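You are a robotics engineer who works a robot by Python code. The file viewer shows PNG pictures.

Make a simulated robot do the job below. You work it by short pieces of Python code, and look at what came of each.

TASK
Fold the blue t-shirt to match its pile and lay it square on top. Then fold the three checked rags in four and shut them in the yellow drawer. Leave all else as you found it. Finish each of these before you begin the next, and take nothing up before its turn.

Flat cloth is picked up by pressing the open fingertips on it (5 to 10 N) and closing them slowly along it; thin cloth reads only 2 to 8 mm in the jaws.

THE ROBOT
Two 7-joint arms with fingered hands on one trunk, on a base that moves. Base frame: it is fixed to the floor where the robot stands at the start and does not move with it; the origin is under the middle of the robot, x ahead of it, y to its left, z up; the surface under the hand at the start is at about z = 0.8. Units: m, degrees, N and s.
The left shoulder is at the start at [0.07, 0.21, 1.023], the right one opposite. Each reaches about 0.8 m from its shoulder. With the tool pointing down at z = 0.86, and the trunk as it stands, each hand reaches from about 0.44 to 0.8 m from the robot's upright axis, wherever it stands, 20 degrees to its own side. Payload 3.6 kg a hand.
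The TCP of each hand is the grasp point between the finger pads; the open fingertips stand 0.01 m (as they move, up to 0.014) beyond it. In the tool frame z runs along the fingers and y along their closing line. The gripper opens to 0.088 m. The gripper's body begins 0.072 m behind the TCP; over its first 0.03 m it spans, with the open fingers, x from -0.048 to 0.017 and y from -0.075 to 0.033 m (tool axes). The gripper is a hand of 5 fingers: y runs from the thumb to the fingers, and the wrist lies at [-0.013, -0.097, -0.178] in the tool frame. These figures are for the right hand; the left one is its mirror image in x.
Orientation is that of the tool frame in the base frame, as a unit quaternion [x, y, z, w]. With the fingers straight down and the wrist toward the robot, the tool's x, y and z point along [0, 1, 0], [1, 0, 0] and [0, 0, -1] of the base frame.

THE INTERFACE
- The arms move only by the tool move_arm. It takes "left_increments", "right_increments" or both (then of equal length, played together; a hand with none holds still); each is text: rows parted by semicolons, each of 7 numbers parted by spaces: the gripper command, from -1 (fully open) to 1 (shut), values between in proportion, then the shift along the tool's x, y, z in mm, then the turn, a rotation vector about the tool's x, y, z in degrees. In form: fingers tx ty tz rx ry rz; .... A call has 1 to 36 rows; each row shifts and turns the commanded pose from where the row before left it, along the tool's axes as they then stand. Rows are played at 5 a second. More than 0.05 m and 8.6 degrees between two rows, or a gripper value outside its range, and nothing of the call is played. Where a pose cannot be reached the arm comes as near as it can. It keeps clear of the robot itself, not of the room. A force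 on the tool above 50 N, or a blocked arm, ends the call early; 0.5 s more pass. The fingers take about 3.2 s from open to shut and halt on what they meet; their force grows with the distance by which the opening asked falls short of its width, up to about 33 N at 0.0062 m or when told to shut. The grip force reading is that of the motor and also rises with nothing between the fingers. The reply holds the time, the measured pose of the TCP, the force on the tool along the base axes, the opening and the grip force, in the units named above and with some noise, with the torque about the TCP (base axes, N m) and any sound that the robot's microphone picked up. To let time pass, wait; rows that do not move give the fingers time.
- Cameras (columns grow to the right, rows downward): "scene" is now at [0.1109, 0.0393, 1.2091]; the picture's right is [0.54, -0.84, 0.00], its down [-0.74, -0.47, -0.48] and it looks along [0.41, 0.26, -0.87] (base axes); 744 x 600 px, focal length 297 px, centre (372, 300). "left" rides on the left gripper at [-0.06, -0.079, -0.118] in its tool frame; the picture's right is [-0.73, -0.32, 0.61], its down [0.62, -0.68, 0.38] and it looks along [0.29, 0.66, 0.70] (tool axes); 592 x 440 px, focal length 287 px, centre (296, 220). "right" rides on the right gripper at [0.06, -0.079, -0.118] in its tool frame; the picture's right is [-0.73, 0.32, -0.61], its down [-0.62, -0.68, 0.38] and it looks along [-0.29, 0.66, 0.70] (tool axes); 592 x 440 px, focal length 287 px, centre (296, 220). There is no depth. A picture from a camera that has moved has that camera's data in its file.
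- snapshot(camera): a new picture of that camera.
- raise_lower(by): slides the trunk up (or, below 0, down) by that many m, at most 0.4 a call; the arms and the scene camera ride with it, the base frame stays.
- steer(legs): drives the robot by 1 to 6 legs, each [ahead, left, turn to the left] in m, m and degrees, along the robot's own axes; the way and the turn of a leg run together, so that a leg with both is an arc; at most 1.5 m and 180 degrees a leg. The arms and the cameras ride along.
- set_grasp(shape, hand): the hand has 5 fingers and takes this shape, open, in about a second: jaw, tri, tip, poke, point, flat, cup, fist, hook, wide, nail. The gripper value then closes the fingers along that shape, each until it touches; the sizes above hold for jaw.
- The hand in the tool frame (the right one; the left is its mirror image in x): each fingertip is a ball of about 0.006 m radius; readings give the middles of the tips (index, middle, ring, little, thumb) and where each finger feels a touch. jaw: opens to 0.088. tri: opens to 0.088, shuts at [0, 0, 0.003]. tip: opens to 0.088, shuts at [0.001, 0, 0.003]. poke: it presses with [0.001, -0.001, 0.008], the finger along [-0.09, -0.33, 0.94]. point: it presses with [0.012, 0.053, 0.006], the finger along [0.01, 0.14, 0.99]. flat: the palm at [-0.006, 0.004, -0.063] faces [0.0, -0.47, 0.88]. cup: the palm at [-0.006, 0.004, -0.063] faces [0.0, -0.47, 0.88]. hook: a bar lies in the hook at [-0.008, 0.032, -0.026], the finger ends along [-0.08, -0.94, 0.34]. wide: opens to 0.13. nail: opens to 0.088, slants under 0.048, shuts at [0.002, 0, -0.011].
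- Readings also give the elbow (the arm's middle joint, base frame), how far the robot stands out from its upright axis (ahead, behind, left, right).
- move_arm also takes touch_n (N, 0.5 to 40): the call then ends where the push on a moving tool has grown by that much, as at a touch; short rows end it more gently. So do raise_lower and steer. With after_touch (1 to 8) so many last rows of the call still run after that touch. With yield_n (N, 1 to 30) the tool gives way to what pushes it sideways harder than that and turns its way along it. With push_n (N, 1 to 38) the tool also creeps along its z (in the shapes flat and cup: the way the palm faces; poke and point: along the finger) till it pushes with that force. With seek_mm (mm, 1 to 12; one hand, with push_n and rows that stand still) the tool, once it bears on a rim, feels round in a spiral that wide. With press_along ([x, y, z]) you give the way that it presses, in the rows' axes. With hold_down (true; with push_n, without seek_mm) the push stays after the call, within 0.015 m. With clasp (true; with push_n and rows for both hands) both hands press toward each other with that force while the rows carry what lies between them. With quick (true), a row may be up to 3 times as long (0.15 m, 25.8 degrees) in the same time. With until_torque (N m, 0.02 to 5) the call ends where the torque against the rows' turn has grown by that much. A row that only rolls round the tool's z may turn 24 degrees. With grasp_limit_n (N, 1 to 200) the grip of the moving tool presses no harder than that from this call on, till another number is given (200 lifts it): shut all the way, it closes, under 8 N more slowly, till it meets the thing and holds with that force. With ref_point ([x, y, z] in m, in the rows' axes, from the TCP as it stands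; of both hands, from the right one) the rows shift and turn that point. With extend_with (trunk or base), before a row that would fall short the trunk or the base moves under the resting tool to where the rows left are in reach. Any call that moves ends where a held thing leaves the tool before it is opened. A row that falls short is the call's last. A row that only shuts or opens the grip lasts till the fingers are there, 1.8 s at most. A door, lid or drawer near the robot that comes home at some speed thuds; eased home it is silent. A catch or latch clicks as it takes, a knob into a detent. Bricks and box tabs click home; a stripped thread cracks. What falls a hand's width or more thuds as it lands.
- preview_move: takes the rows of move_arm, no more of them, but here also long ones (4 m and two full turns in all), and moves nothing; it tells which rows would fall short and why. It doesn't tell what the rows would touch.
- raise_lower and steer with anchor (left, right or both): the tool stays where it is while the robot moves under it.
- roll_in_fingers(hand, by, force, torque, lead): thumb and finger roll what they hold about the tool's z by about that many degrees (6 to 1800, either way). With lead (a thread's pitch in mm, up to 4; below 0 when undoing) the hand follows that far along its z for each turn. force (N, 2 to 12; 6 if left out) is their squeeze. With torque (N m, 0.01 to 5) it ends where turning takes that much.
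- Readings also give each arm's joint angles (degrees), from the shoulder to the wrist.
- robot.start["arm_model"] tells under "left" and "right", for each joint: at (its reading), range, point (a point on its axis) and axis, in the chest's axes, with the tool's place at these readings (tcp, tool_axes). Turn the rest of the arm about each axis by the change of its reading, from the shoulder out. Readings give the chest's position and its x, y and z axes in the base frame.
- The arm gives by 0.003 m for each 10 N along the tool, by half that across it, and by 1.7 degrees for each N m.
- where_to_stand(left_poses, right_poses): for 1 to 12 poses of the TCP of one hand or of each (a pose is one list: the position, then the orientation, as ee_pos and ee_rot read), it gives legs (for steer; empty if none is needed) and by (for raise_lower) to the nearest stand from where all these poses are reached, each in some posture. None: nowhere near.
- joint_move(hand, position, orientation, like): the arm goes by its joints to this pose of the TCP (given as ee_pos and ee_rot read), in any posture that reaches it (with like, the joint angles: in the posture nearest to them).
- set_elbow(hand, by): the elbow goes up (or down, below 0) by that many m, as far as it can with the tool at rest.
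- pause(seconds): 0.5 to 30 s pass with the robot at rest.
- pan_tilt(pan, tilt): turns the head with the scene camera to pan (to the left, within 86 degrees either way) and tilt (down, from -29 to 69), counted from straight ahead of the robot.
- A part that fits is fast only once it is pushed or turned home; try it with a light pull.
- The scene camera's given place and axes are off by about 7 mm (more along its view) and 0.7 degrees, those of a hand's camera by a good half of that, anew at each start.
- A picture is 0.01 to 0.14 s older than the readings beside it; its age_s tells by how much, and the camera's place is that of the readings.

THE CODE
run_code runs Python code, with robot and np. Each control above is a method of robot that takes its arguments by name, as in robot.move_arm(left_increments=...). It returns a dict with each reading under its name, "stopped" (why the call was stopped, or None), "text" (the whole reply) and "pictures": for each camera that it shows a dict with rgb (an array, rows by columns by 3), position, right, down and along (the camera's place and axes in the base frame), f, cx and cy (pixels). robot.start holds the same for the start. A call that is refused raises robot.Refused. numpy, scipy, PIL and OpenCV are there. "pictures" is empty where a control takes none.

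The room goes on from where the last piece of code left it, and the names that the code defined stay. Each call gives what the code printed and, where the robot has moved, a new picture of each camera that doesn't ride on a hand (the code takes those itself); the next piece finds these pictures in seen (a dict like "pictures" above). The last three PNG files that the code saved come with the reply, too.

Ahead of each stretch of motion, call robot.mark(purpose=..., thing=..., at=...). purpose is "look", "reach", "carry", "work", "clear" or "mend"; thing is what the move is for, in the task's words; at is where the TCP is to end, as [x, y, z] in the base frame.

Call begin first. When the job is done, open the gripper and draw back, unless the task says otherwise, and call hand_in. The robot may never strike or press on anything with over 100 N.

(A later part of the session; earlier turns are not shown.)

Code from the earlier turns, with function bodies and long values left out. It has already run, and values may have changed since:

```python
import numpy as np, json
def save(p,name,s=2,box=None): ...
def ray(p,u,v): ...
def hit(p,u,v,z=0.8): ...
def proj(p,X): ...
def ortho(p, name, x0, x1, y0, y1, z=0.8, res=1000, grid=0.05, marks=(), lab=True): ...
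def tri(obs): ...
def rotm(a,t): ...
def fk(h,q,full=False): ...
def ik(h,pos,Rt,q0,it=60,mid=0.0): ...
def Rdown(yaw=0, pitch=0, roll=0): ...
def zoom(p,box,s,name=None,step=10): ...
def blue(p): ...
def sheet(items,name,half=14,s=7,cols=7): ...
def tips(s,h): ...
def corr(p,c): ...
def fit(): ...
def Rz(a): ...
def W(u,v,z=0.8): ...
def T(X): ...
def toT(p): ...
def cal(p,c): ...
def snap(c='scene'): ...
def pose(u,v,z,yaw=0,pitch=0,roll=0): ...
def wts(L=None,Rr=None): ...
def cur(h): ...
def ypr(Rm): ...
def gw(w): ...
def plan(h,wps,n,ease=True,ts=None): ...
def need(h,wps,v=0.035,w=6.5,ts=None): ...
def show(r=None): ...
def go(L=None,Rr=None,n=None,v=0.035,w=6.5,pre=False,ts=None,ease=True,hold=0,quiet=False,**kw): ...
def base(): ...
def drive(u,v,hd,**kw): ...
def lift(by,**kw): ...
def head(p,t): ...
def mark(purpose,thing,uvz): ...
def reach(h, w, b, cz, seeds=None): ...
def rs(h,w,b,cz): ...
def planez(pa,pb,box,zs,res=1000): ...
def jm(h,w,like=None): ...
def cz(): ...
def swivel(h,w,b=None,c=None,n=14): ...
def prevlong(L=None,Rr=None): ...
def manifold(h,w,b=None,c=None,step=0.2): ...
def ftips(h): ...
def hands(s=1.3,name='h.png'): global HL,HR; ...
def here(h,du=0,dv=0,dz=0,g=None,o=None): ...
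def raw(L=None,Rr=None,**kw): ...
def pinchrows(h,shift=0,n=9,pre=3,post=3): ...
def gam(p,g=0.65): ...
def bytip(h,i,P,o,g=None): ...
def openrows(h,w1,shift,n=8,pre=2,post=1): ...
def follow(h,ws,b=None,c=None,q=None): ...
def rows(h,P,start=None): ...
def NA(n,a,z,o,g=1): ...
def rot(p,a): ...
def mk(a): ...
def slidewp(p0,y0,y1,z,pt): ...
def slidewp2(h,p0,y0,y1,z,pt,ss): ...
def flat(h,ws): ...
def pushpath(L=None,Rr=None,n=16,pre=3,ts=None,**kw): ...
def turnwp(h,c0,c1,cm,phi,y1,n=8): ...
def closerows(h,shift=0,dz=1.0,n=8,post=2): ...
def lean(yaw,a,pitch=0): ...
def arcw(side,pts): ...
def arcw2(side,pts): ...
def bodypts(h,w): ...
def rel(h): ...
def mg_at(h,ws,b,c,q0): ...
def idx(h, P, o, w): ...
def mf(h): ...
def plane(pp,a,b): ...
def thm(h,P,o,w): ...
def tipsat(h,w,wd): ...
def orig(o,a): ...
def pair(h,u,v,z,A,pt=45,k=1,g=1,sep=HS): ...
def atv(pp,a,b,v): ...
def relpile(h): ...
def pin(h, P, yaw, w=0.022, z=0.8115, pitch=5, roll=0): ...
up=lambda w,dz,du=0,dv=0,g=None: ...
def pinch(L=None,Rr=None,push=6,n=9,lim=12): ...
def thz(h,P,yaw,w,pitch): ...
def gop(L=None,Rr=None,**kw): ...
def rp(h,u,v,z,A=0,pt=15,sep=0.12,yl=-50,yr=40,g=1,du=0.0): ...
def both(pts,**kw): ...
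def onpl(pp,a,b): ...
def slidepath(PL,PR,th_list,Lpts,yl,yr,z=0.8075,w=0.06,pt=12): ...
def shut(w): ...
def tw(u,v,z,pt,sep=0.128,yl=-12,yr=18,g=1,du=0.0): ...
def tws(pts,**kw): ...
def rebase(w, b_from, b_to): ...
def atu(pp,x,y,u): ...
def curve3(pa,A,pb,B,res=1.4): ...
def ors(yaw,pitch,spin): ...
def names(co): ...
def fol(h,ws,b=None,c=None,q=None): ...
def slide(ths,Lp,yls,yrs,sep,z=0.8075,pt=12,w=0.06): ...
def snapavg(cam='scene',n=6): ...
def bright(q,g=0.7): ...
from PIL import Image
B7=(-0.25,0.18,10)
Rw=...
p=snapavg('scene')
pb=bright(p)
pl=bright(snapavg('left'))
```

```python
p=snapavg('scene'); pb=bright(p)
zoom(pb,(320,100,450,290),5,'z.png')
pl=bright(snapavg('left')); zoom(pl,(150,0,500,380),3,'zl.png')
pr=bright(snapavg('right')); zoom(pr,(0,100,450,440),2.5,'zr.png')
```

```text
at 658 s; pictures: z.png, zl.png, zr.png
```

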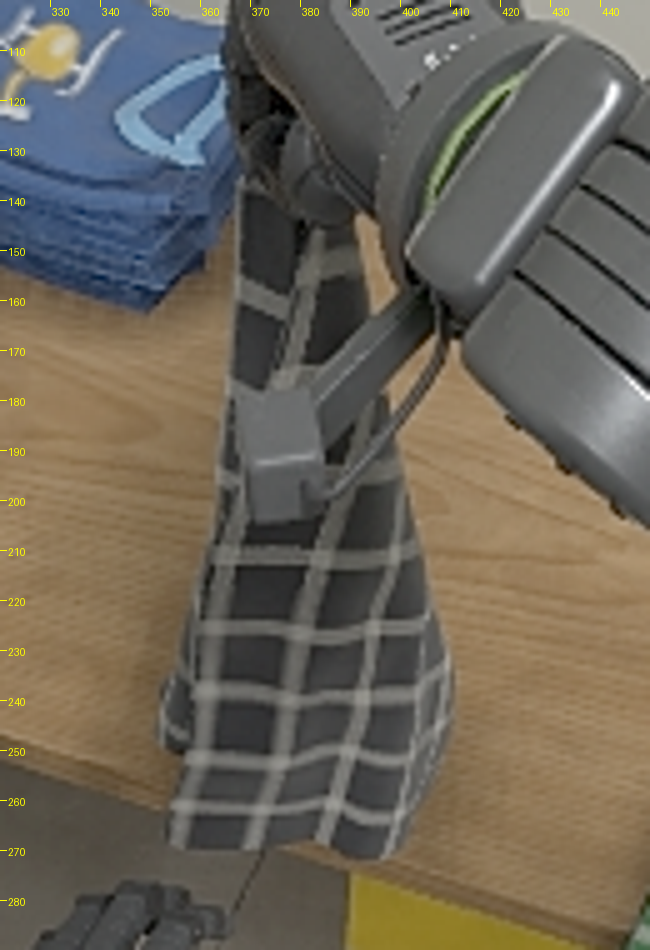

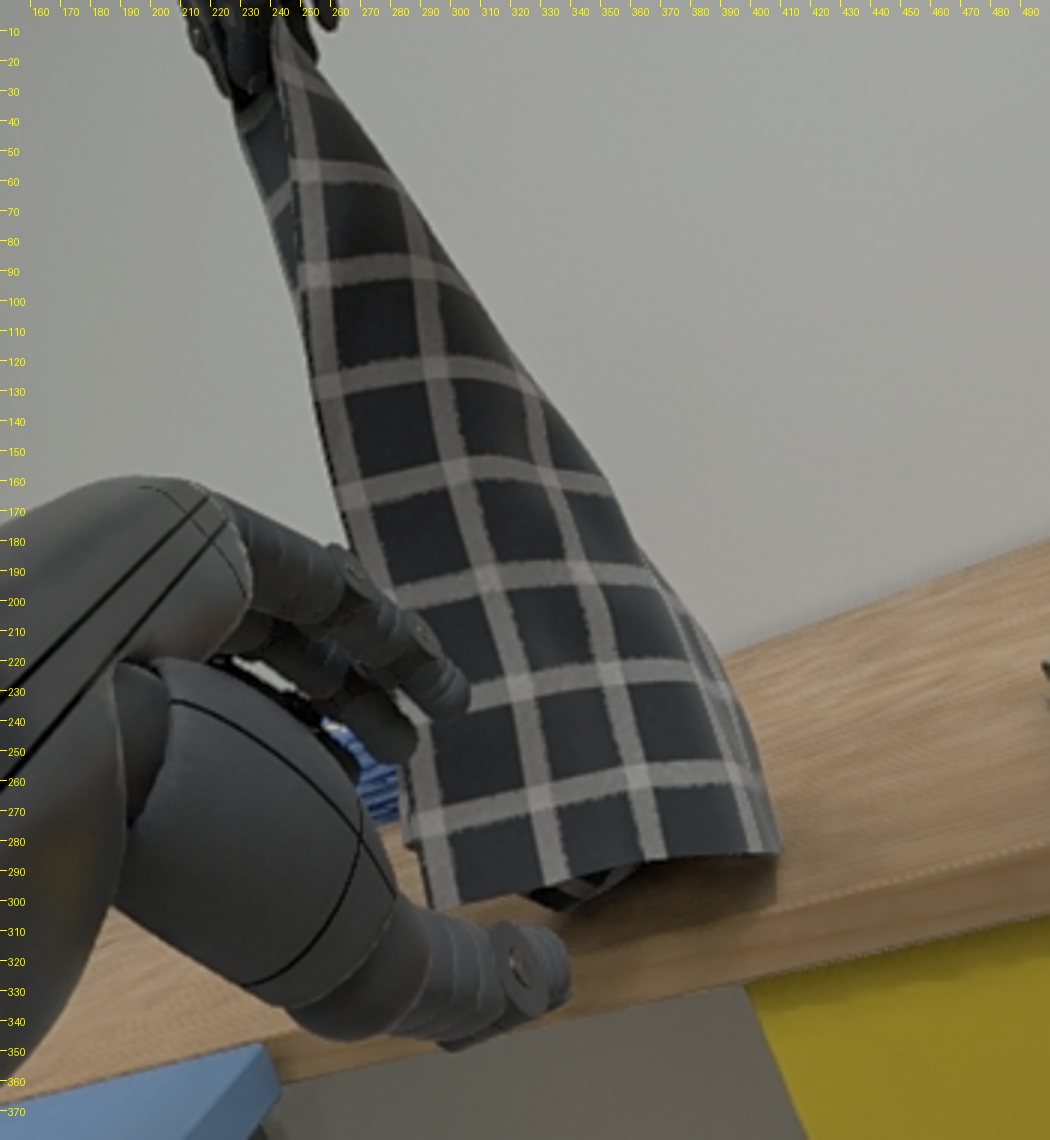

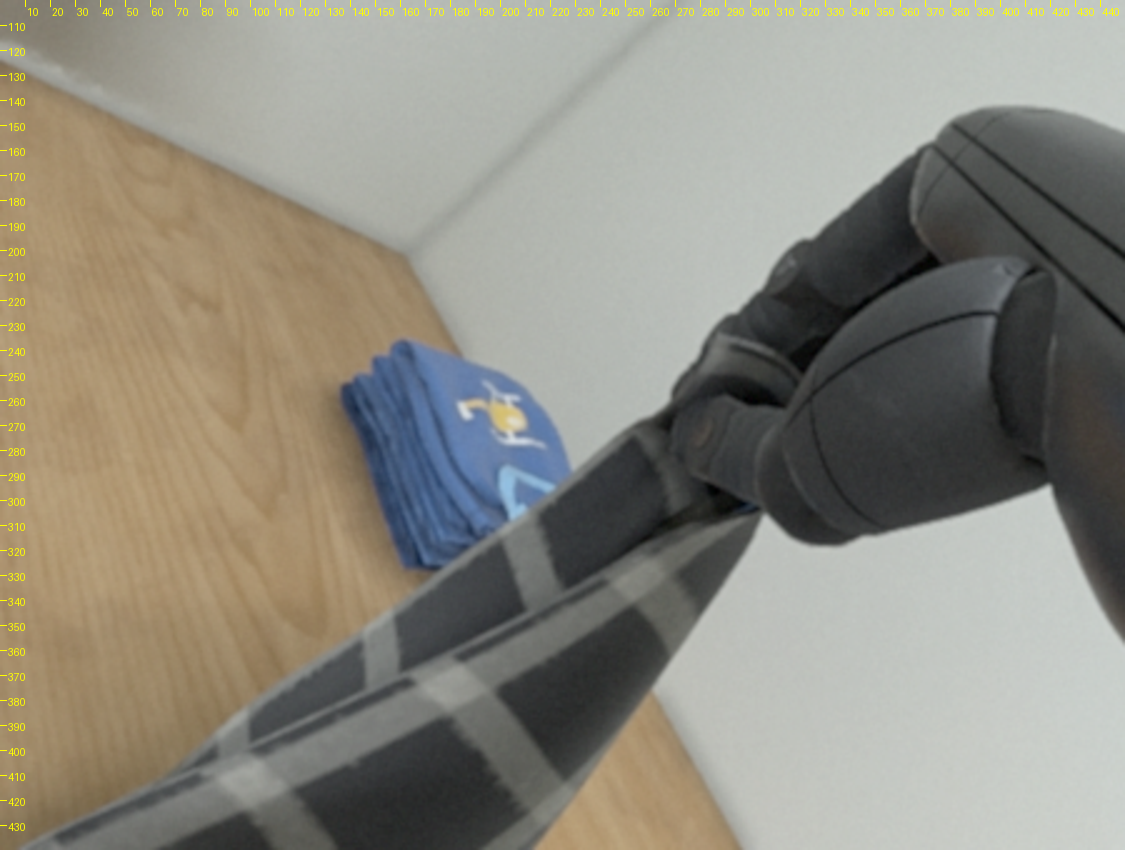

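```python
for o in [(10,35,45),(20,40,45),(15,40,50),(5,40,55),(25,35,50),(0,35,45)]:
    Rm=Rdown(*o); print(o,'z',Rm[:,2].round(2),'x',Rm[:,0].round(2),'y',Rm[:,1].round(2),'diag',((Rm[:,2]-Rm[:,0])/2**.5).round(2))
    fol('right',[(0.275,0.385,1.142,*[(a+b)/2 for a,b in zip((50.7,41.5,-7.3),o)],1),(0.28,0.385,1.142,*o,1)])
X,res=tri([(pl,296,303),(pb,353,269)]);print('C',X,res)
X,res=tri([(pl,409,284),(pb,398,271)]);print('C edge',X,res)
X,res=tri([(pl,286,280),(pb,352,246)]);print('left bit',X,res)
```

```text
(10, 35, 45) z [ 0.28  0.77 -0.58] x [-0.52  0.63  0.58] y [0.81 0.14 0.57] diag [ 0.56  0.1  -0.82]
right [0.275, 0.385, 1.142, 30.35, 38.25, 18.85] [ 61  16 -60 110  14 -60  62] err 0.000 mg 20 elb [ 0.14 -0.03  1.09] wr [0.16 0.24 1.21]
   right [0.28, 0.385, 1.142, 10.0, 35.0, 45.0] [ 51  15 -55 111   5 -54  79] err 0.000 mg 26 elb [ 0.11 -0.03  1.05] wr [0.16 0.23 1.18]
(20, 40, 45) z [ 0.19  0.82 -0.54] x [-0.67  0.51  0.54] y [0.72 0.26 0.64] diag [ 0.6   0.22 -0.77]
right [0.275, 0.385, 1.142, 35.35, 40.75, 18.85] [ 58  17 -57 110  17 -53  56] err 0.000 mg 27 elb [ 0.13 -0.04  1.07] wr [0.17 0.22 1.2 ]
   right [0.28, 0.385, 1.142, 20.0, 40.0, 45.0] [ 50  18 -52 108  16 -39  67] err 0.000 mg 35 elb [ 0.11 -0.04  1.04] wr [0.19 0.21 1.17]
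(15, 40, 50) z [ 0.2   0.85 -0.49] x [-0.64  0.49  0.59] y [0.74 0.2  0.64] diag [ 0.6   0.25 -0.76]
right [0.275, 0.385, 1.142, 32.85, 40.75, 21.35] [ 56  17 -57 110  16 -53  57] err 0.000 mg 27 elb [ 0.13 -0.03  1.07] wr [0.17 0.22 1.2 ]
   right [0.28, 0.385, 1.142, 15.0, 40.0, 50.0] [ 46  16 -50 109  11 -39  70] err 0.000 mg 35 elb [ 0.1  -0.04  1.03] wr [0.18 0.21 1.16]
(5, 40, 55) z [ 0.3   0.85 -0.44] x [-0.57  0.53  0.63] y [0.76 0.07 0.64] diag [ 0.62  0.23 -0.75]
right [0.275, 0.385, 1.142, 27.85, 40.75, 23.85] [ 55  15 -56 111  11 -56  61] err 0.000 mg 24 elb [ 0.12 -0.03  1.06] wr [0.16 0.23 1.2 ]
   right [0.28, 0.385, 1.142, 5.0, 40.0, 55.0] [ 42  12 -49 110  -3 -43  78] err 0.000 mg 33 elb [ 0.08 -0.02  1.01] wr [0.16 0.22 1.15]
(25, 35, 50) z [ 0.01  0.85 -0.53] x [-0.67  0.4   0.63] y [0.74 0.35 0.57] diag [ 0.48  0.32 -0.82]
right [0.275, 0.385, 1.142, 37.85, 38.25, 21.35] [ 59  18 -57 108  26 -50  53] err 0.000 mg 31 elb [ 0.13 -0.04  1.08] wr [0.18 0.22 1.21]
   right [0.28, 0.385, 1.142, 25.0, 35.0, 50.0] [ 53  20 -53 104  36 -33  59] err 0.000 mg 40 elb [ 0.12 -0.06  1.06] wr [0.21 0.2  1.17]
(0, 35, 45) z [ 0.41  0.71 -0.58] x [-0.41  0.71  0.58] y [0.82 0.   0.57] diag [ 0.57  0.   -0.82]
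right [0.275, 0.385, 1.142, 25.35, 38.25, 18.85] [ 60  14 -61 111   9 -66  66] err 0.000 mg 14 elb [ 0.14 -0.02  1.08] wr [0.14 0.25 1.21]
   right [0.28, 0.385, 1.142, 0.0, 35.0, 45.0] [ 47   8 -53 112  -7 -65  80] err 0.000 mg 15 elb [0.1  0.01 1.02] wr [0.13 0.25 1.18]
C [0.20996279 0.41437123 0.85420622] [array([-1.2,  0.5]), array([ 0.5, -0. ])]
C edge [0.26147932 0.32174833 0.82509917] [array([-2.6,  0.4]), array([1. , 0.4])]
left bit [0.26116623 0.4401727  0.8654248 ] [array([ 0., -0.]), array([-0.,  0.])]
at 658 s; pictures: none, as the robot has not moved
```

```python
Rw=[(0.277,0.385,1.142,32.85,40.75,21.35,1),(0.285,0.385,1.142,15,40,50,1)]
mark('carry','black checked rag',Rw[-1])
gop(Rr=Rw,w=6,hold=4)
p=snapavg('scene'); pb=bright(p)
zoom(pb,(310,100,460,300),5,'z.png')
pl=bright(snapavg('left')); zoom(pl,(150,0,500,380),3,'zl.png')
pr=bright(snapavg('right')); zoom(pr,(0,100,450,440),2.5,'zr.png')
```

```text
t 660.8 stopped None {}
  left [0.1202 0.3545 0.8992] [ 23.1  47.1 -25.8] F [-0.2  1.8  2.4] w 0.045 gf 0.0 q [6.0, 48.7, -70.3, 127.2, -69.9, -65.8, 114.5] elb [-0.22  0.61  1.  ]
  right [0.2857 0.3844 1.1424] [14.7 40.2 50.2] F [ 1.  -3.   3.4] w 0.0 gf 12.2 q [40.0, 10.7, -41.8, 108.6, 16.4, -40.1, 56.0] elb [ 0.08 -0.01  1.  ]
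at 661 s; pictures: scene, z.png, zl.png, zr.png
```

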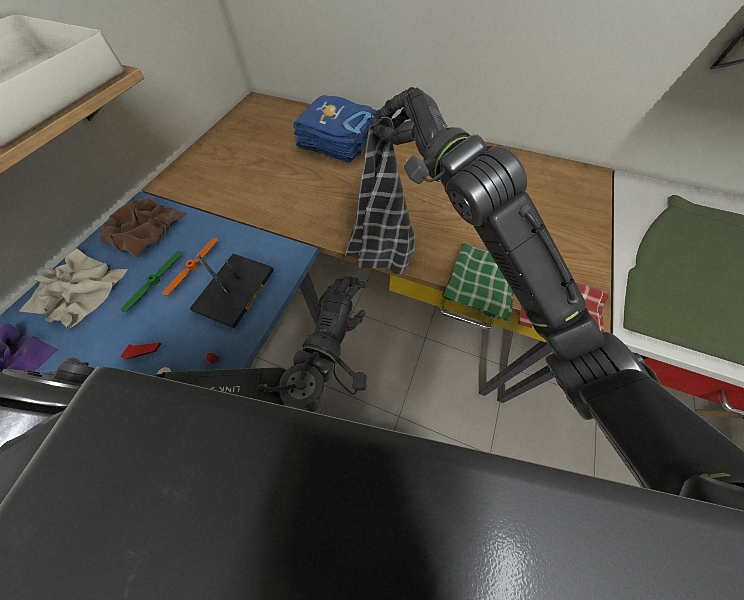

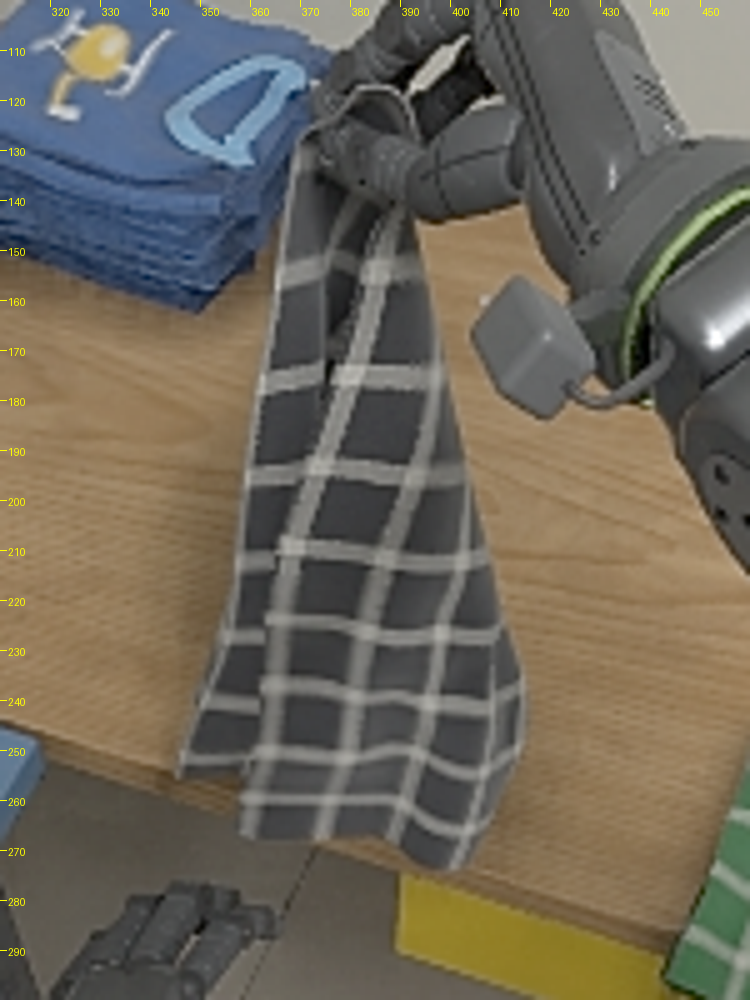

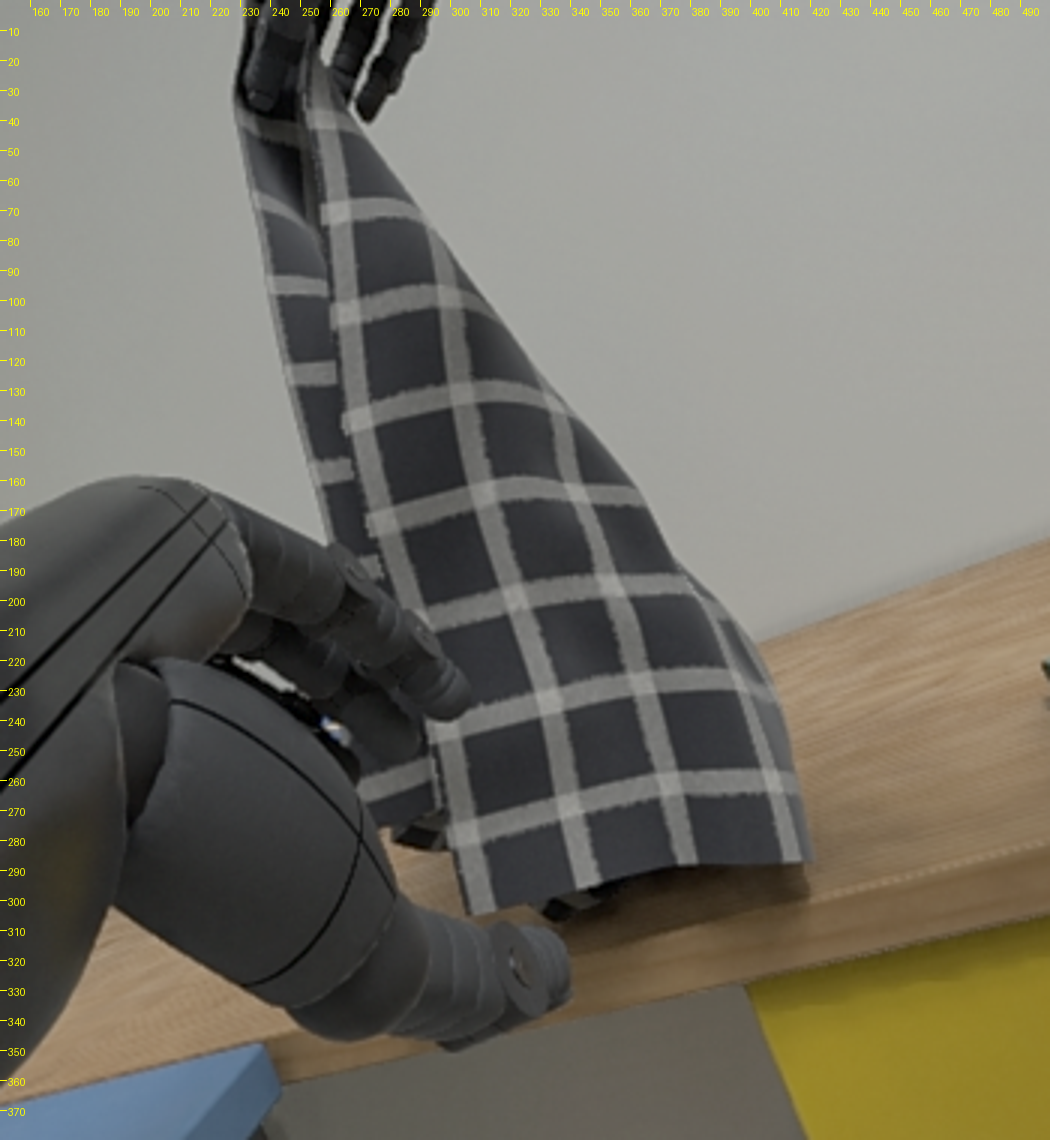

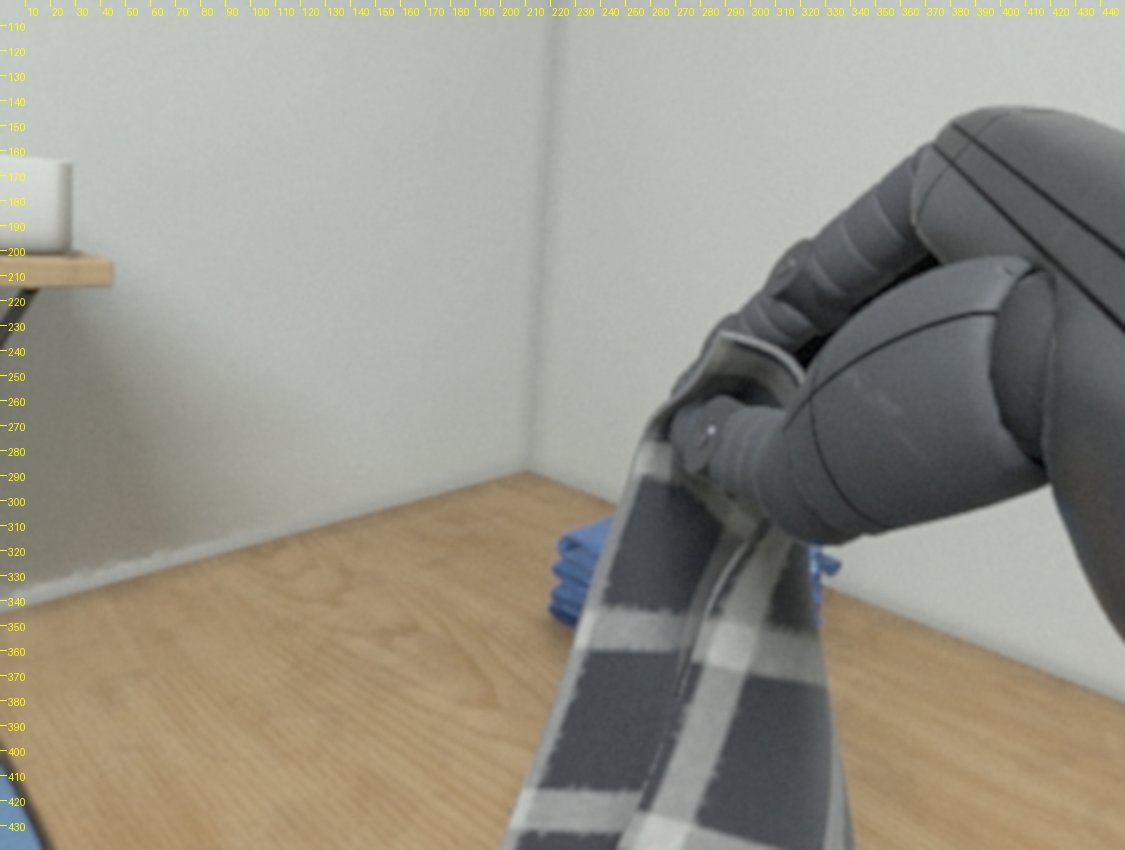

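```python
zoom(pb,(335,190,395,280),11,'z.png')
zoom(pl,(225,130,345,310),6,'zl.png')
for z in (0.84,0.85,0.86,0.87,0.88):
    X=hit(pb,345.5,255.5,z); print(z,np.round(X,3),np.round(proj(pl,X)[0],0))
print('C',tri([(pl,306,305),(pb,358,267.5)]))
for a,b in [((239,94),(362,176.5)),((246,125),(359.5,195)),((253,158),(357,212.5))]:
    print(tri([(pl,*a),(pb,*b)]))
```

```text
0.84 [0.248 0.453 0.84 ] [281. 309.]
0.85 [0.241 0.449 0.85 ] [278. 302.]
0.86 [0.234 0.445 0.86 ] [275. 295.]
0.87 [0.228 0.441 0.87 ] [272. 288.]
0.88 [0.221 0.437 0.88 ] [269. 280.]
C (array([0.22287706, 0.41000707, 0.8456108 ]), [array([ 0.6, -0.3]), array([-0.3,  0. ])])
(array([0.25877912, 0.40456273, 1.06709384]), [array([ 0.3, -0.1]), array([-0.2, -0. ])])
(array([0.25114389, 0.40768789, 1.03278169]), [array([ 0.2, -0.1]), array([-0.1, -0. ])])
(array([0.24236258, 0.41090359, 0.99748295]), [array([ 0.1, -0. ]), array([-0.1,  0. ])])
at 661 s; pictures: z.png, zl.png
```

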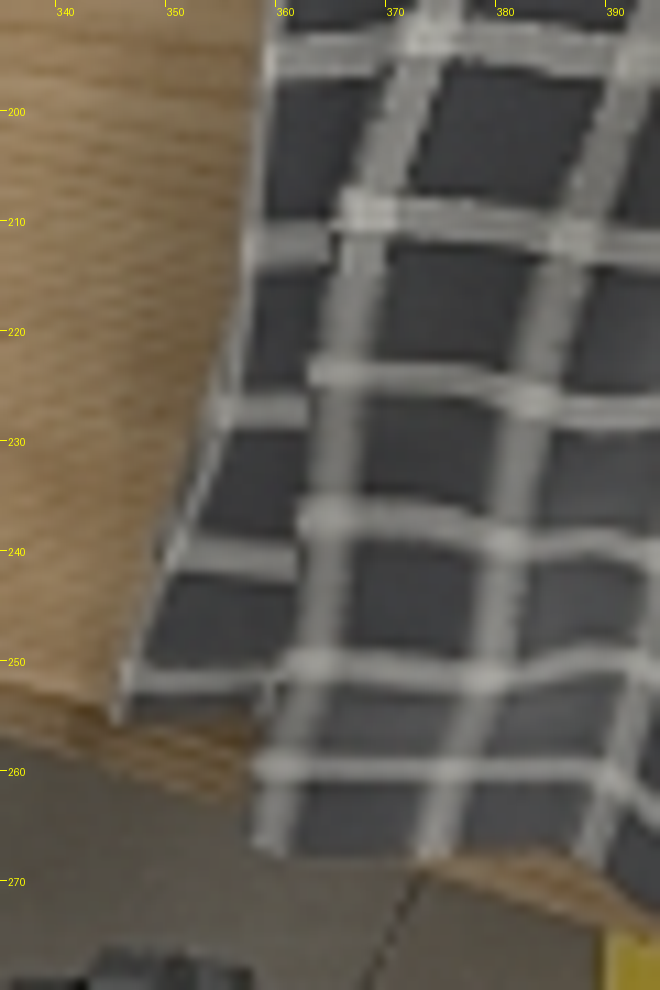

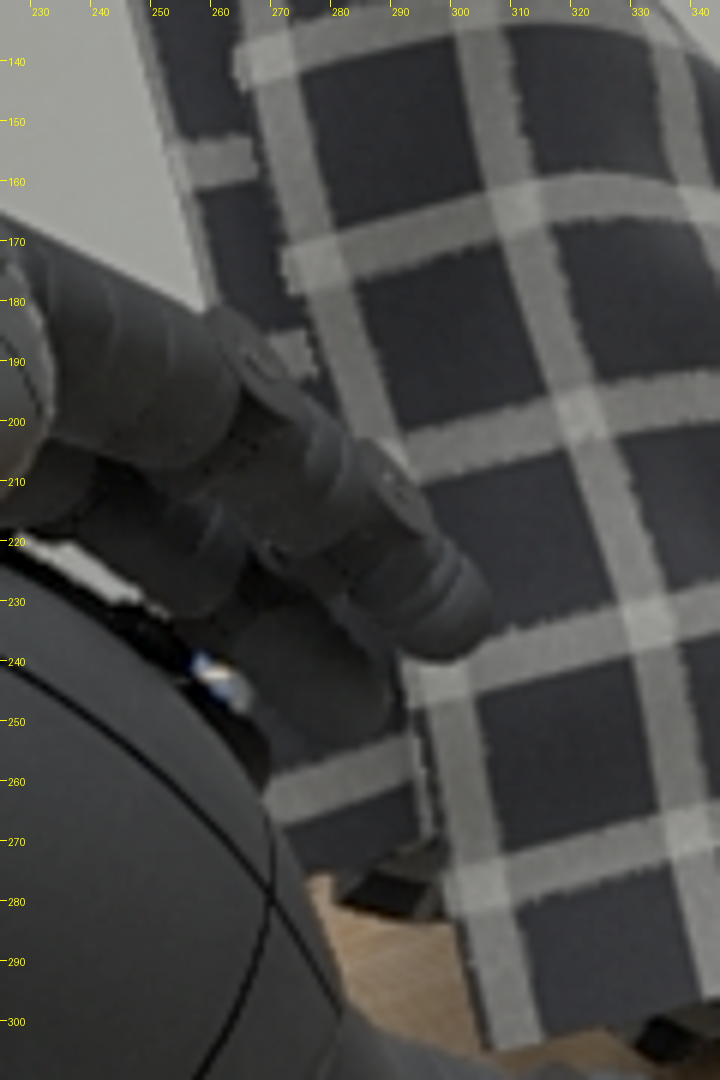

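```python
print(tri([(pl,296,269),(pb,359.5,255.3)]), tri([(pl,294,256),(pb,359.5,251.5)]))
Ac=np.array([0.228,0.424,0.897])
for (y,p_,s) in [(-55,80,-75),(-60,78,-70),(-50,75,-65),(-65,80,-80),(-55,80,-85)]:
    o=ors(y,p_,s); Rm=Rdown(*o); print((y,p_,s),np.round(o,1),'z',Rm[:,2].round(2),'y',Rm[:,1].round(2))
    om=ors((y-10)/2,(p_+52)/2,(s-22)/2)
    fol('left',[(0.135,0.42,0.905,*om,gw(0.044)),(*(Ac-0.05*Rm[:,2]),*o,gw(0.044)),(*Ac,*o,gw(0.044))])
```

```text
(array([0.23284354, 0.40918171, 0.87939175]), [array([ 1. , -0.4]), array([-0.5,  0. ])]) (array([0.23419795, 0.40772532, 0.89187606]), [array([-0.1,  0.1]), array([ 0.1, -0. ])])
(-55, 80, -75) [ 32.3  14.8 -79.7] z [ 0.56 -0.81 -0.17] y [0.82 0.52 0.25]
left [0.135, 0.42, 0.905, 37.709, 37.253, -59.27] [ -6  58 -50 119 -87 -45 167] err 0.000 mg 4 elb [-0.26  0.64  1.04] wr [-0.06  0.47  0.91] pin 0.24
   left [0.2, 0.464, 0.906, 32.336, 14.767, -79.655] [  51   65 -104  100  -95  -47  172] err 0.322 mg 0 elb [-0.15  0.68  1.12] wr [0.03 0.57 0.91] pin 0.11
   left [0.228, 0.424, 0.897, 32.336, 14.767, -79.655] [ 45  58 -95  97 -91 -43 172] err 0.284 mg 0 elb [-0.13  0.66  1.09] wr [0.05 0.53 0.9 ] pin 0.13
(-60, 78, -70) [ 25.7  19.5 -77.3] z [ 0.49 -0.85 -0.21] y [0.85 0.41 0.33]
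left [0.135, 0.42, 0.905, 32.799, 39.019, -57.047] [  0  62 -56 118 -89 -45 170] err 0.000 mg 1 elb [-0.24  0.65  1.06] wr [-0.06  0.48  0.91] pin 0.23
   left [0.204, 0.466, 0.907, 25.672, 19.545, -77.254] [  71   61 -128   95  -96  -55  172] err 0.345 mg 0 elb [-0.11  0.68  1.15] wr [0.04 0.59 0.92] pin 0.09
   left [0.228, 0.424, 0.897, 25.672, 19.545, -77.254] [  64   55 -119   93  -93  -52  172] err 0.313 mg 0 elb [-0.09  0.66  1.12] wr [0.07 0.55 0.9 ] pin 0.11
(-50, 75, -65) [ 33.1  24.1 -73.5] z [ 0.62 -0.74 -0.26] y [0.76 0.5  0.41]
left [0.135, 0.42, 0.905, 34.817, 40.478, -54.084] [ -6  58 -49 120 -85 -45 161] err 0.000 mg 11 elb [-0.26  0.64  1.04] wr [-0.06  0.47  0.91] pin 0.24
   left [0.197, 0.461, 0.91, 33.118, 24.093, -73.53] [ 40  66 -91 103 -93 -46 172] err 0.231 mg 0 elb [-0.17  0.68  1.11] wr [0.02 0.56 0.91] pin 0.13
   left [0.228, 0.424, 0.897, 33.118, 24.093, -73.53] [ 36  57 -84  99 -91 -42 172] err 0.200 mg 0 elb [-0.14  0.66  1.07] wr [0.05 0.52 0.9 ] pin 0.14
(-65, 80, -80) [ 23.2   9.8 -79.8] z [ 0.42 -0.89 -0.17] y [0.91 0.39 0.17]
left [0.135, 0.42, 0.905, 34.27, 35.094, -60.192] [ -3  61 -52 118 -88 -43 172] err 0.011 mg 0 elb [-0.25  0.65  1.05] wr [-0.06  0.48  0.91] pin 0.23
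   left [0.207, 0.469, 0.906, 23.246, 9.847, -79.849] [  82   58 -141   94  -96  -55  172] err 0.422 mg 0 elb [-0.09  0.67  1.18] wr [0.06 0.61 0.93] pin 0.07
   left [0.228, 0.424, 0.897, 23.246, 9.847, -79.849] [  73   54 -128   93  -92  -49  172] err 0.385 mg 0 elb [-0.08  0.66  1.15] wr [0.08 0.56 0.92] pin 0.10
(-55, 80, -85) [ 34.1   4.9 -80. ] z [ 0.56 -0.81 -0.17] y [0.82 0.56 0.09]
left [0.135, 0.42, 0.905, 40.75, 32.915, -61.019] [-13  55 -41 120 -83 -41 165] err 0.000 mg 6 elb [-0.28  0.63  1.03] wr [-0.06  0.46  0.92] pin 0.25
   left [0.2, 0.464, 0.906, 34.13, 4.924, -79.963] [ 37  68 -84 103 -92 -34 172] err 0.332 mg 0 elb [-0.18  0.68  1.11] wr [0.02 0.57 0.93] pin 0.12
   left [0.228, 0.424, 0.897, 34.13, 4.924, -79.963] [ 22  57 -63 101 -90 -25 172] err 0.271 mg 0 elb [-0.17  0.65  1.05] wr [0.05 0.53 0.91] pin 0.14
at 661 s; pictures: none, as the robot has not moved
```

```python
tA=np.array([0.39,-0.92,0]); nA=np.array([0.92,0.39,0])
for (y,p_,s) in [(-40,68,-48),(-45,68,-48),(-40,70,-55),(-48,62,-42),(-35,70,-55)]:
    o=ors(y,p_,s); Rm=Rdown(*o); print((y,p_,s),np.round(o,1),'z',Rm[:,2].round(2),'y',Rm[:,1].round(2),'y.n %.2f'%(Rm[:,1]@nA))
    om=ors((y-10)/2,(p_+52)/2,(s-22)/2)
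    Lw=[(0.14,0.42,0.905,*om,gw(0.044)),(*(Ac-0.05*tA),*o,gw(0.044)),(*Ac,*o,gw(0.044))]
    fol('left',Lw)
    r=robot.preview_move(left_increments=rows('left',plan('left',Lw,20))); print(r['text'][:400])
```

```text
(-40, 68, -48) [ 31.4  38.3 -61.5] z [ 0.71 -0.6  -0.37] y [0.67 0.41 0.62] y.n 0.78
left [0.14, 0.42, 0.905, 29.47, 45.187, -44.812] [ -6  58 -48 121 -83 -45 150] err 0.000 mg 22 elb [-0.26  0.64  1.04] wr [-0.06  0.46  0.92] pin 0.25
   left [0.209, 0.47, 0.897, 31.361, 38.346, -61.468] [ 34  63 -84 100 -92 -48 172] err 0.124 mg 0 elb [-0.17  0.67  1.09] wr [0.02 0.55 0.9 ] pin 0.13
   left [0.228, 0.424, 0.897, 31.361, 38.346, -61.468] [ 24  55 -70 101 -90 -40 172] err 0.071 mg 0 elb [-0.17  0.64  1.05] wr [0.04 0.5  0.9 ] pin 0.16
every row is in reach
left fingertips at the last pose, as now bent (base frame): [[0.166, 0.469, 0.917], [0.166, 0.48, 0.907], [0.165, 0.491, 0.899], [0.159, 0.505, 0.895], [0.132, 0.442, 0.878]]
(-45, 68, -48) [ 26.4  38.3 -61.5] z [ 0.66 -0.66 -0.37] y [0.7  0.35 0.62] y.n 0.78
left [0.14, 0.42, 0.905, 26.97, 45.187, -44.812] [ -4  60 -51 120 -84 -44 153] err 0.000 mg 18 elb [-0.25  0.65  1.05] wr [-0.06  0.47  0.92] pin 0.24
   left [0.209, 0.47, 0.897, 26.361, 38.346, -61.468] [  49   63 -103   98  -94  -52  172] err 0.166 mg 0 elb [-0.14  0.67  1.11] wr [0.03 0.56 0.9 ] pin 0.12
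   left [0.228, 0.424, 0.897, 26.361, 38.346, -61.468] [ 40  57 -90  99 -91 -46 172] err 0.119 mg 0 elb [-0.13  0.66  1.08] wr [0.05 0.52 0.9 ] pin 0.14
every row is in reach
left fingertips at the last pose, as now bent (base frame): [[0.167, 0.467, 0.917], [0.168, 0.478, 0.907], [0.168, 0.489, 0.899], [0.164, 0.504, 0.895], [0.131, 0.443, 0.878]]
(-40, 70, -55) [ 36.5  32.6 -66. ] z [ 0.72 -0.6  -0.34] y [0.68 0.5  0.54] y.n 0.82
left [0.14, 0.42, 0.905, 33.638, 43.195, -48.317] [ -8  56 -46 121 -82 -44 150] err 0.000 mg 21 elb [-0.26  0.63  1.03] wr [-0.06  0.46  0.92] pin 0.25
   left [0.209, 0.47, 0.897, 36.532, 32.615, -66.043] [ 22  62 -70 102 -91 -43 172] err 0.131 mg 0 elb [-0.19  0.66  1.07] wr [0.02 0.54 0.9 ] pin 0.15
   left [0.228, 0.424, 0.897, 36.532, 32.615, -66.043] [ 13  51 -55 102 -90 -34 172] err 0.072 mg 0 elb [-0.19  0.63  1.02] wr [0.04 0.49 0.9 ] pin 0.18
every row is in reach
left fingertips at the last pose, as now bent (base frame): [[0.166, 0.472, 0.915], [0.166, 0.482, 0.904], [0.164, 0.491, 0.895], [0.157, 0.506, 0.889], [0.132, 0.44, 0.88]]
(-48, 62, -42) [ 14.5  41.  -51.5] z [ 0.59 -0.66 -0.47] y [0.73 0.19 0.66] y.n 0.75
left [0.14, 0.42, 0.905, 19.924, 45.335, -39.215] [ -2  62 -52 121 -83 -41 151] err 0.000 mg 21 elb [-0.25  0.66  1.06] wr [-0.05  0.48  0.93] pin 0.23
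   left [0.209, 0.47, 0.897, 14.462, 41.008, -51.528] [  64   63 -119   98  -96  -51  172] err 0.162 mg 0 elb [-0.12  0.68  1.14] wr [0.04 0.58 0.91] pin 0.10
   left [0.228, 0.424, 0.897, 14.462, 41.008, -51.528] [  54   59 -104   99  -93  -44  172] err 0.116 mg 0 elb [-0.12  0.67  1.11] wr [0.06 0.53 0.91] pin 0.12
every row is in reach
left fingertips at the last pose, as now bent (base frame): [[0.168, 0.462, 0.917], [0.17, 0.474, 0.909], [0.171, 0.486, 0.902], [0.168, 0.502, 0.901], [0.129, 0.448, 0.876]]
(-35, 70, -55) [ 41.5  32.6 -66. ] z [ 0.77 -0.54 -0.34] y [0.63 0.56 0.54] y.n 0.80
left [0.14, 0.42, 0.905, 36.138, 43.195, -48.317] [-10  53 -44 121 -81 -45 147] err 0.000 mg 22 elb [-0.27  0.62  1.02] wr [-0.06  0.45  0.92] pin 0.26
   left [0.209, 0.47, 0.897, 41.532, 32.615, -66.043] [  6  56 -49 104 -90 -37 172] err 0.082 mg 0 elb [-0.22  0.64  1.03] wr [0.01 0.52 0.9 ] pin 0.17
   left [0.228, 0.424, 0.897, 41.532, 32.615, -66.043] [  1  42 -39 104 -89 -28 172] err 0.017 mg 0 elb [-0.22  0.59  0.98] wr [0.03 0.47 0.9 ] pin 0.21
left hand would fall short: row 13, 14, 15 (row 13: joint 7 at its end (1 is at the shoulder); short by 0.006 m and 1.0 degrees; another posture of the arm reaches the last pose; with extend_with the robot looks for a place from which the rows are in reach)
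left fingertips at the last pose, as now bent (base frame): [[0.165, 0.473, 0.915], [0.164, 0.483, 0.904], [0.161, 0.493, 0.895], [0.153, 0.50
at 661 s; pictures: scene
```

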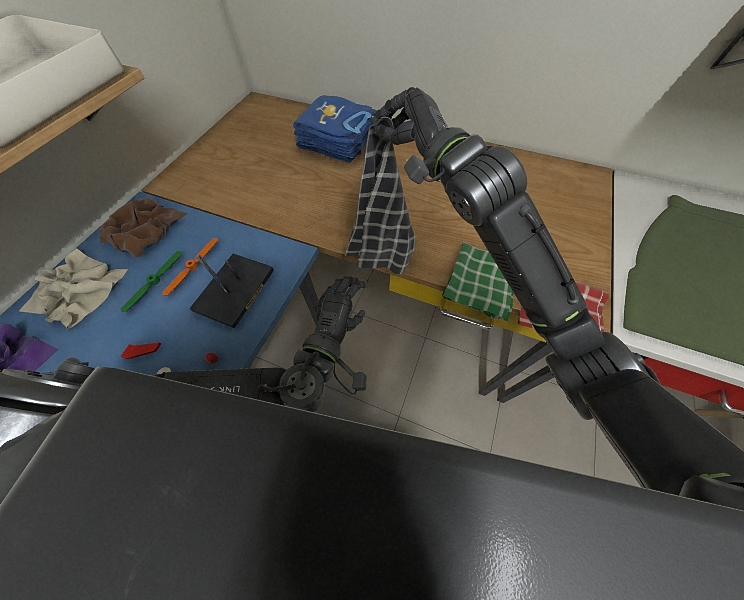

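```python
oA=ors(-34,62,-40); om=ors(-20,57,-30)
Lw=[(0.145,0.42,0.903,*om,gw(0.046)),(*(Ac-0.04*tA+[-0.003,0,0]),*oA,gw(0.046))]
fol('left',Lw+[(*Ac,*oA,gw(0.046))])
print(Rdown(*oA)[:,1].round(2))
Lw=[(0.135,0.415,0.903,*om,gw(0.046)),(0.175,0.455,0.9,*oA,gw(0.046)),(*(Ac-0.04*tA+[-0.003,0,0]),*oA,gw(0.046))]
mark('reach','black checked rag',Ac)
gop(L=Lw,v=0.022)
p=snapavg('scene'); pb=bright(p)
zoom(pb,(300,200,420,320),8,'z.png')
pl=bright(snapavg('left')); zoom(pl,(200,100,480,380),4,'zl.png')
print(np.round(ftips('left'),3))
```

```text
left [0.145, 0.42, 0.903, 26.67, 46.578, -37.594] [ -7  55 -46 122 -78 -44 138] err 0.000 mg 22 elb [-0.26  0.63  1.03] wr [-0.05  0.45  0.92] pin 0.25
   left [0.209, 0.461, 0.897, 26.773, 42.561, -50.403] [ 14  60 -59 105 -91 -36 172] err 0.024 mg 0 elb [-0.2   0.66  1.05] wr [0.02 0.53 0.91] pin 0.15
   left [0.228, 0.424, 0.897, 26.773, 42.561, -50.403] [  9  50 -49 105 -88 -29 166] err 0.000 mg 5 elb [-0.2   0.62  1.01] wr [0.04 0.49 0.91] pin 0.18
[0.66 0.33 0.68]
t 664.8 stopped None {}
  left [0.2091 0.4614 0.8974] [ 26.7  42.8 -50.3] F [-0.4  1.6  2.4] w 0.045 gf 0.1 q [-14.0, 23.7, -3.8, 105.6, -53.3, 12.2, 109.6] elb [-0.27  0.51  0.94]
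  right [0.2853 0.3846 1.1425] [14.7 40.2 50.2] F [ 1.  -2.8  3.2] w 0.0 gf 12.4 q [40.0, 10.7, -41.8, 108.6, 16.3, -40.1, 56.0] elb [ 0.08 -0.01  1.  ]
[[0.231 0.465 0.919]
 [0.232 0.477 0.91 ]
 [0.233 0.489 0.904]
 [0.228 0.505 0.902]
 [0.193 0.45  0.876]]
at 665 s; pictures: scene, z.png, zl.png
```

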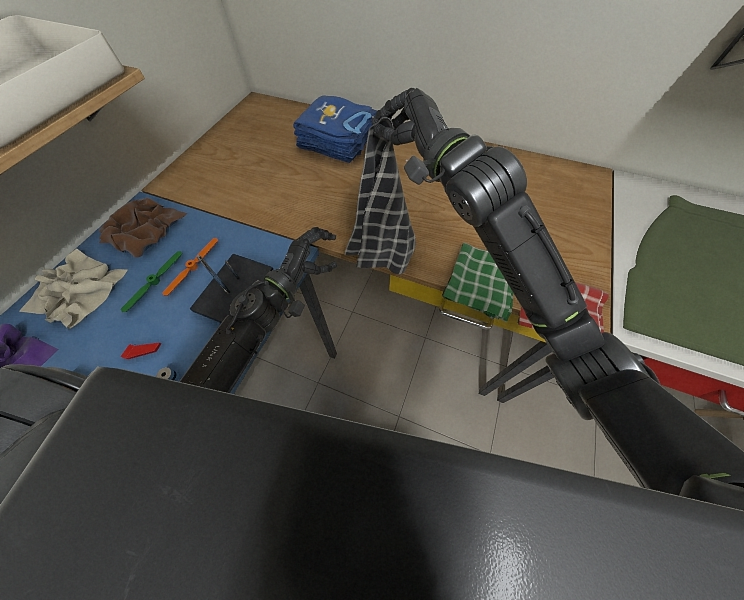

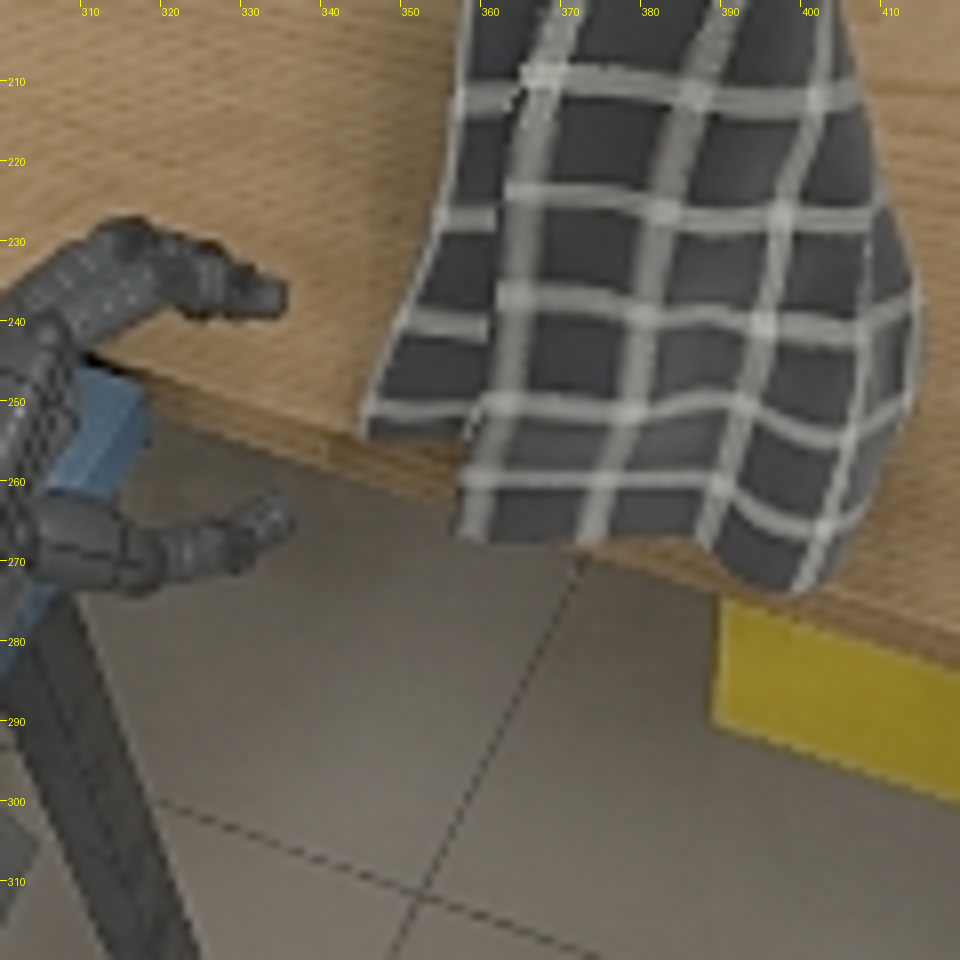

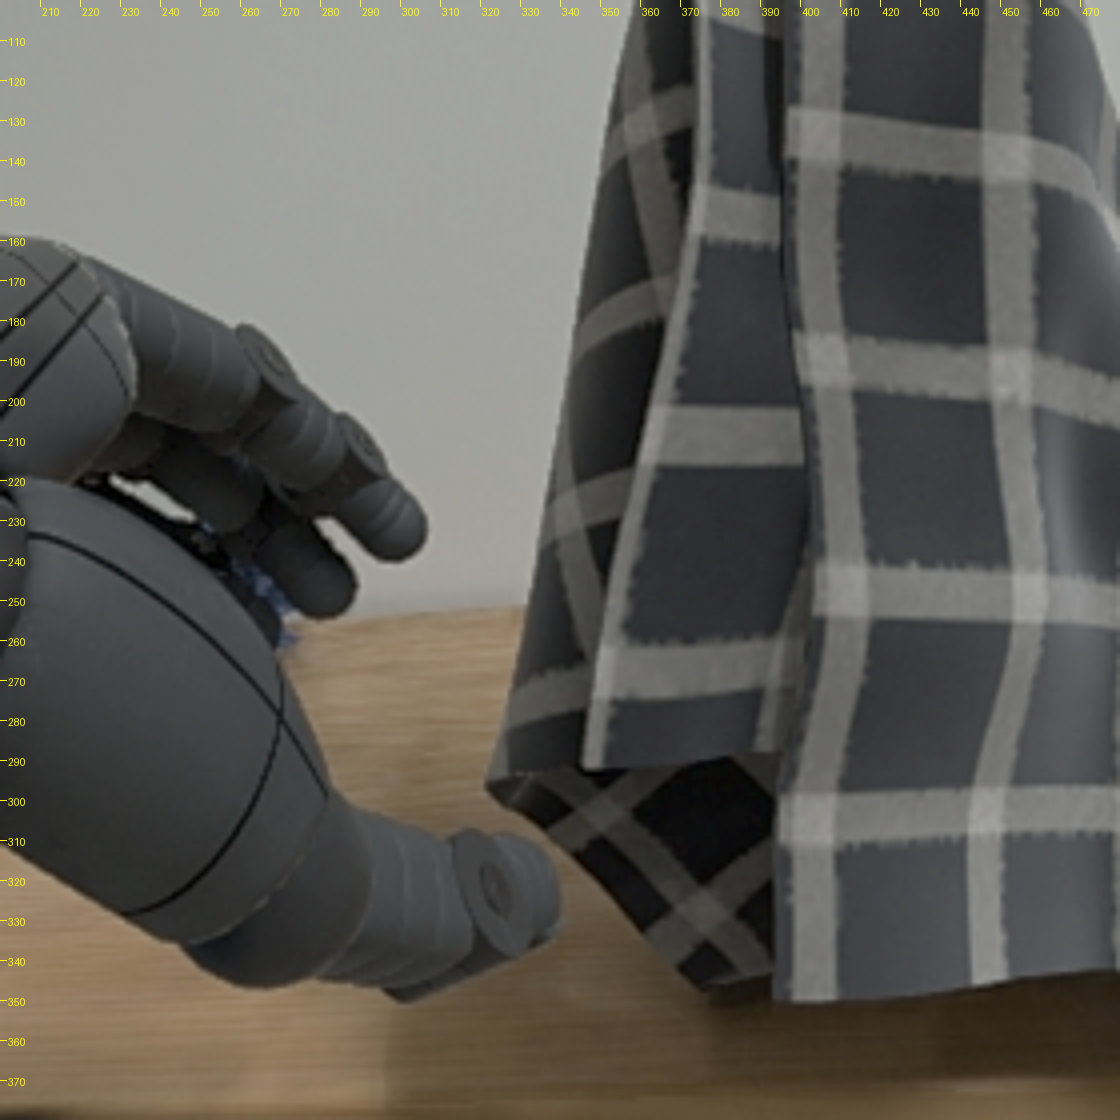

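```python
print('A',tri([(pl,346,292.5),(pb,344.8,254.8)]))
print('edge s1',tri([(pl,349,268),(pb,345.6,251)]))
print('edge s2',tri([(pl,362,208),(pb,350,240)]))
print('bottom',tri([(pl,392,287.5),(pb,358.5,254.8)]))
print('C',tri([(pl,393,350),(pb,357,267.5)]))
print('Cs',tri([(pl,403,247),(pb,360,250.5)]))
for u in (0.25,0.26,0.27,0.28,0.29,0.30):
    X=atu(pl,322,297,u); print(np.round(X,3),np.round(proj(pb,X)[0],0))
```

```text
A (array([0.22188261, 0.43917808, 0.88104477]), [array([0.5, 0.2]), array([-0.1, -0.1])])
edge s1 (array([0.22253889, 0.43620913, 0.8950723 ]), [array([0.6, 0.3]), array([-0.1, -0.1])])
edge s2 (array([0.2286506 , 0.42552643, 0.92899703]), [array([0.6, 0.3]), array([-0.1, -0.1])])
bottom (array([0.23421353, 0.41111994, 0.87910425]), [array([-0.2, -0.1]), array([0., 0.])])
C (array([0.22470657, 0.41375888, 0.84386   ]), [array([2.1, 1.6]), array([-0.3, -0.5])])
Cs (array([0.22866278, 0.40395996, 0.90425711]), [array([0.3, 0.1]), array([-0.1, -0.1])])
[0.25  0.455 0.87 ] [344. 247.]
[0.26  0.455 0.867] [346. 244.]
[0.27  0.456 0.864] [347. 242.]
[0.28  0.456 0.861] [349. 240.]
[0.29  0.457 0.857] [351. 238.]
[0.3   0.457 0.854] [352. 236.]
at 665 s; pictures: none, as the robot has not moved
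```

```python
Ac=np.array([0.227,0.425,0.899])
gop(L=[(0.221,0.443,0.898,*oA,gw(0.044)),(*Ac,*oA,gw(0.036))],n=6)
p=snapavg('scene'); pb=bright(p)
zoom(pb,(300,200,420,320),8,'z.png')
pl=bright(snapavg('left')); zoom(pl,(200,100,480,380),4,'zl.png')
print(np.round(ftips('left'),3))
```

```text
t 666.6 stopped None {}
  left [0.2272 0.4242 0.8989] [ 27.1  42.2 -50.9] F [0.1 2.  2. ] w 0.0363 gf 0.0 q [-10.4, 22.9, -10.9, 105.8, -54.3, 5.7, 109.4] elb [-0.26  0.51  0.94]
  right [0.2856 0.3844 1.1424] [14.7 40.2 50.2] F [ 1.  -2.9  3.3] w 0.0 gf 11.4 q [40.0, 10.7, -41.8, 108.6, 16.4, -40.1, 56.0] elb [ 0.08 -0.01  1.  ]
[[0.244 0.426 0.917]
 [0.247 0.439 0.908]
 [0.248 0.451 0.903]
 [0.243 0.467 0.901]
 [0.213 0.415 0.882]]
at 667 s; pictures: scene, z.png, zl.png
```

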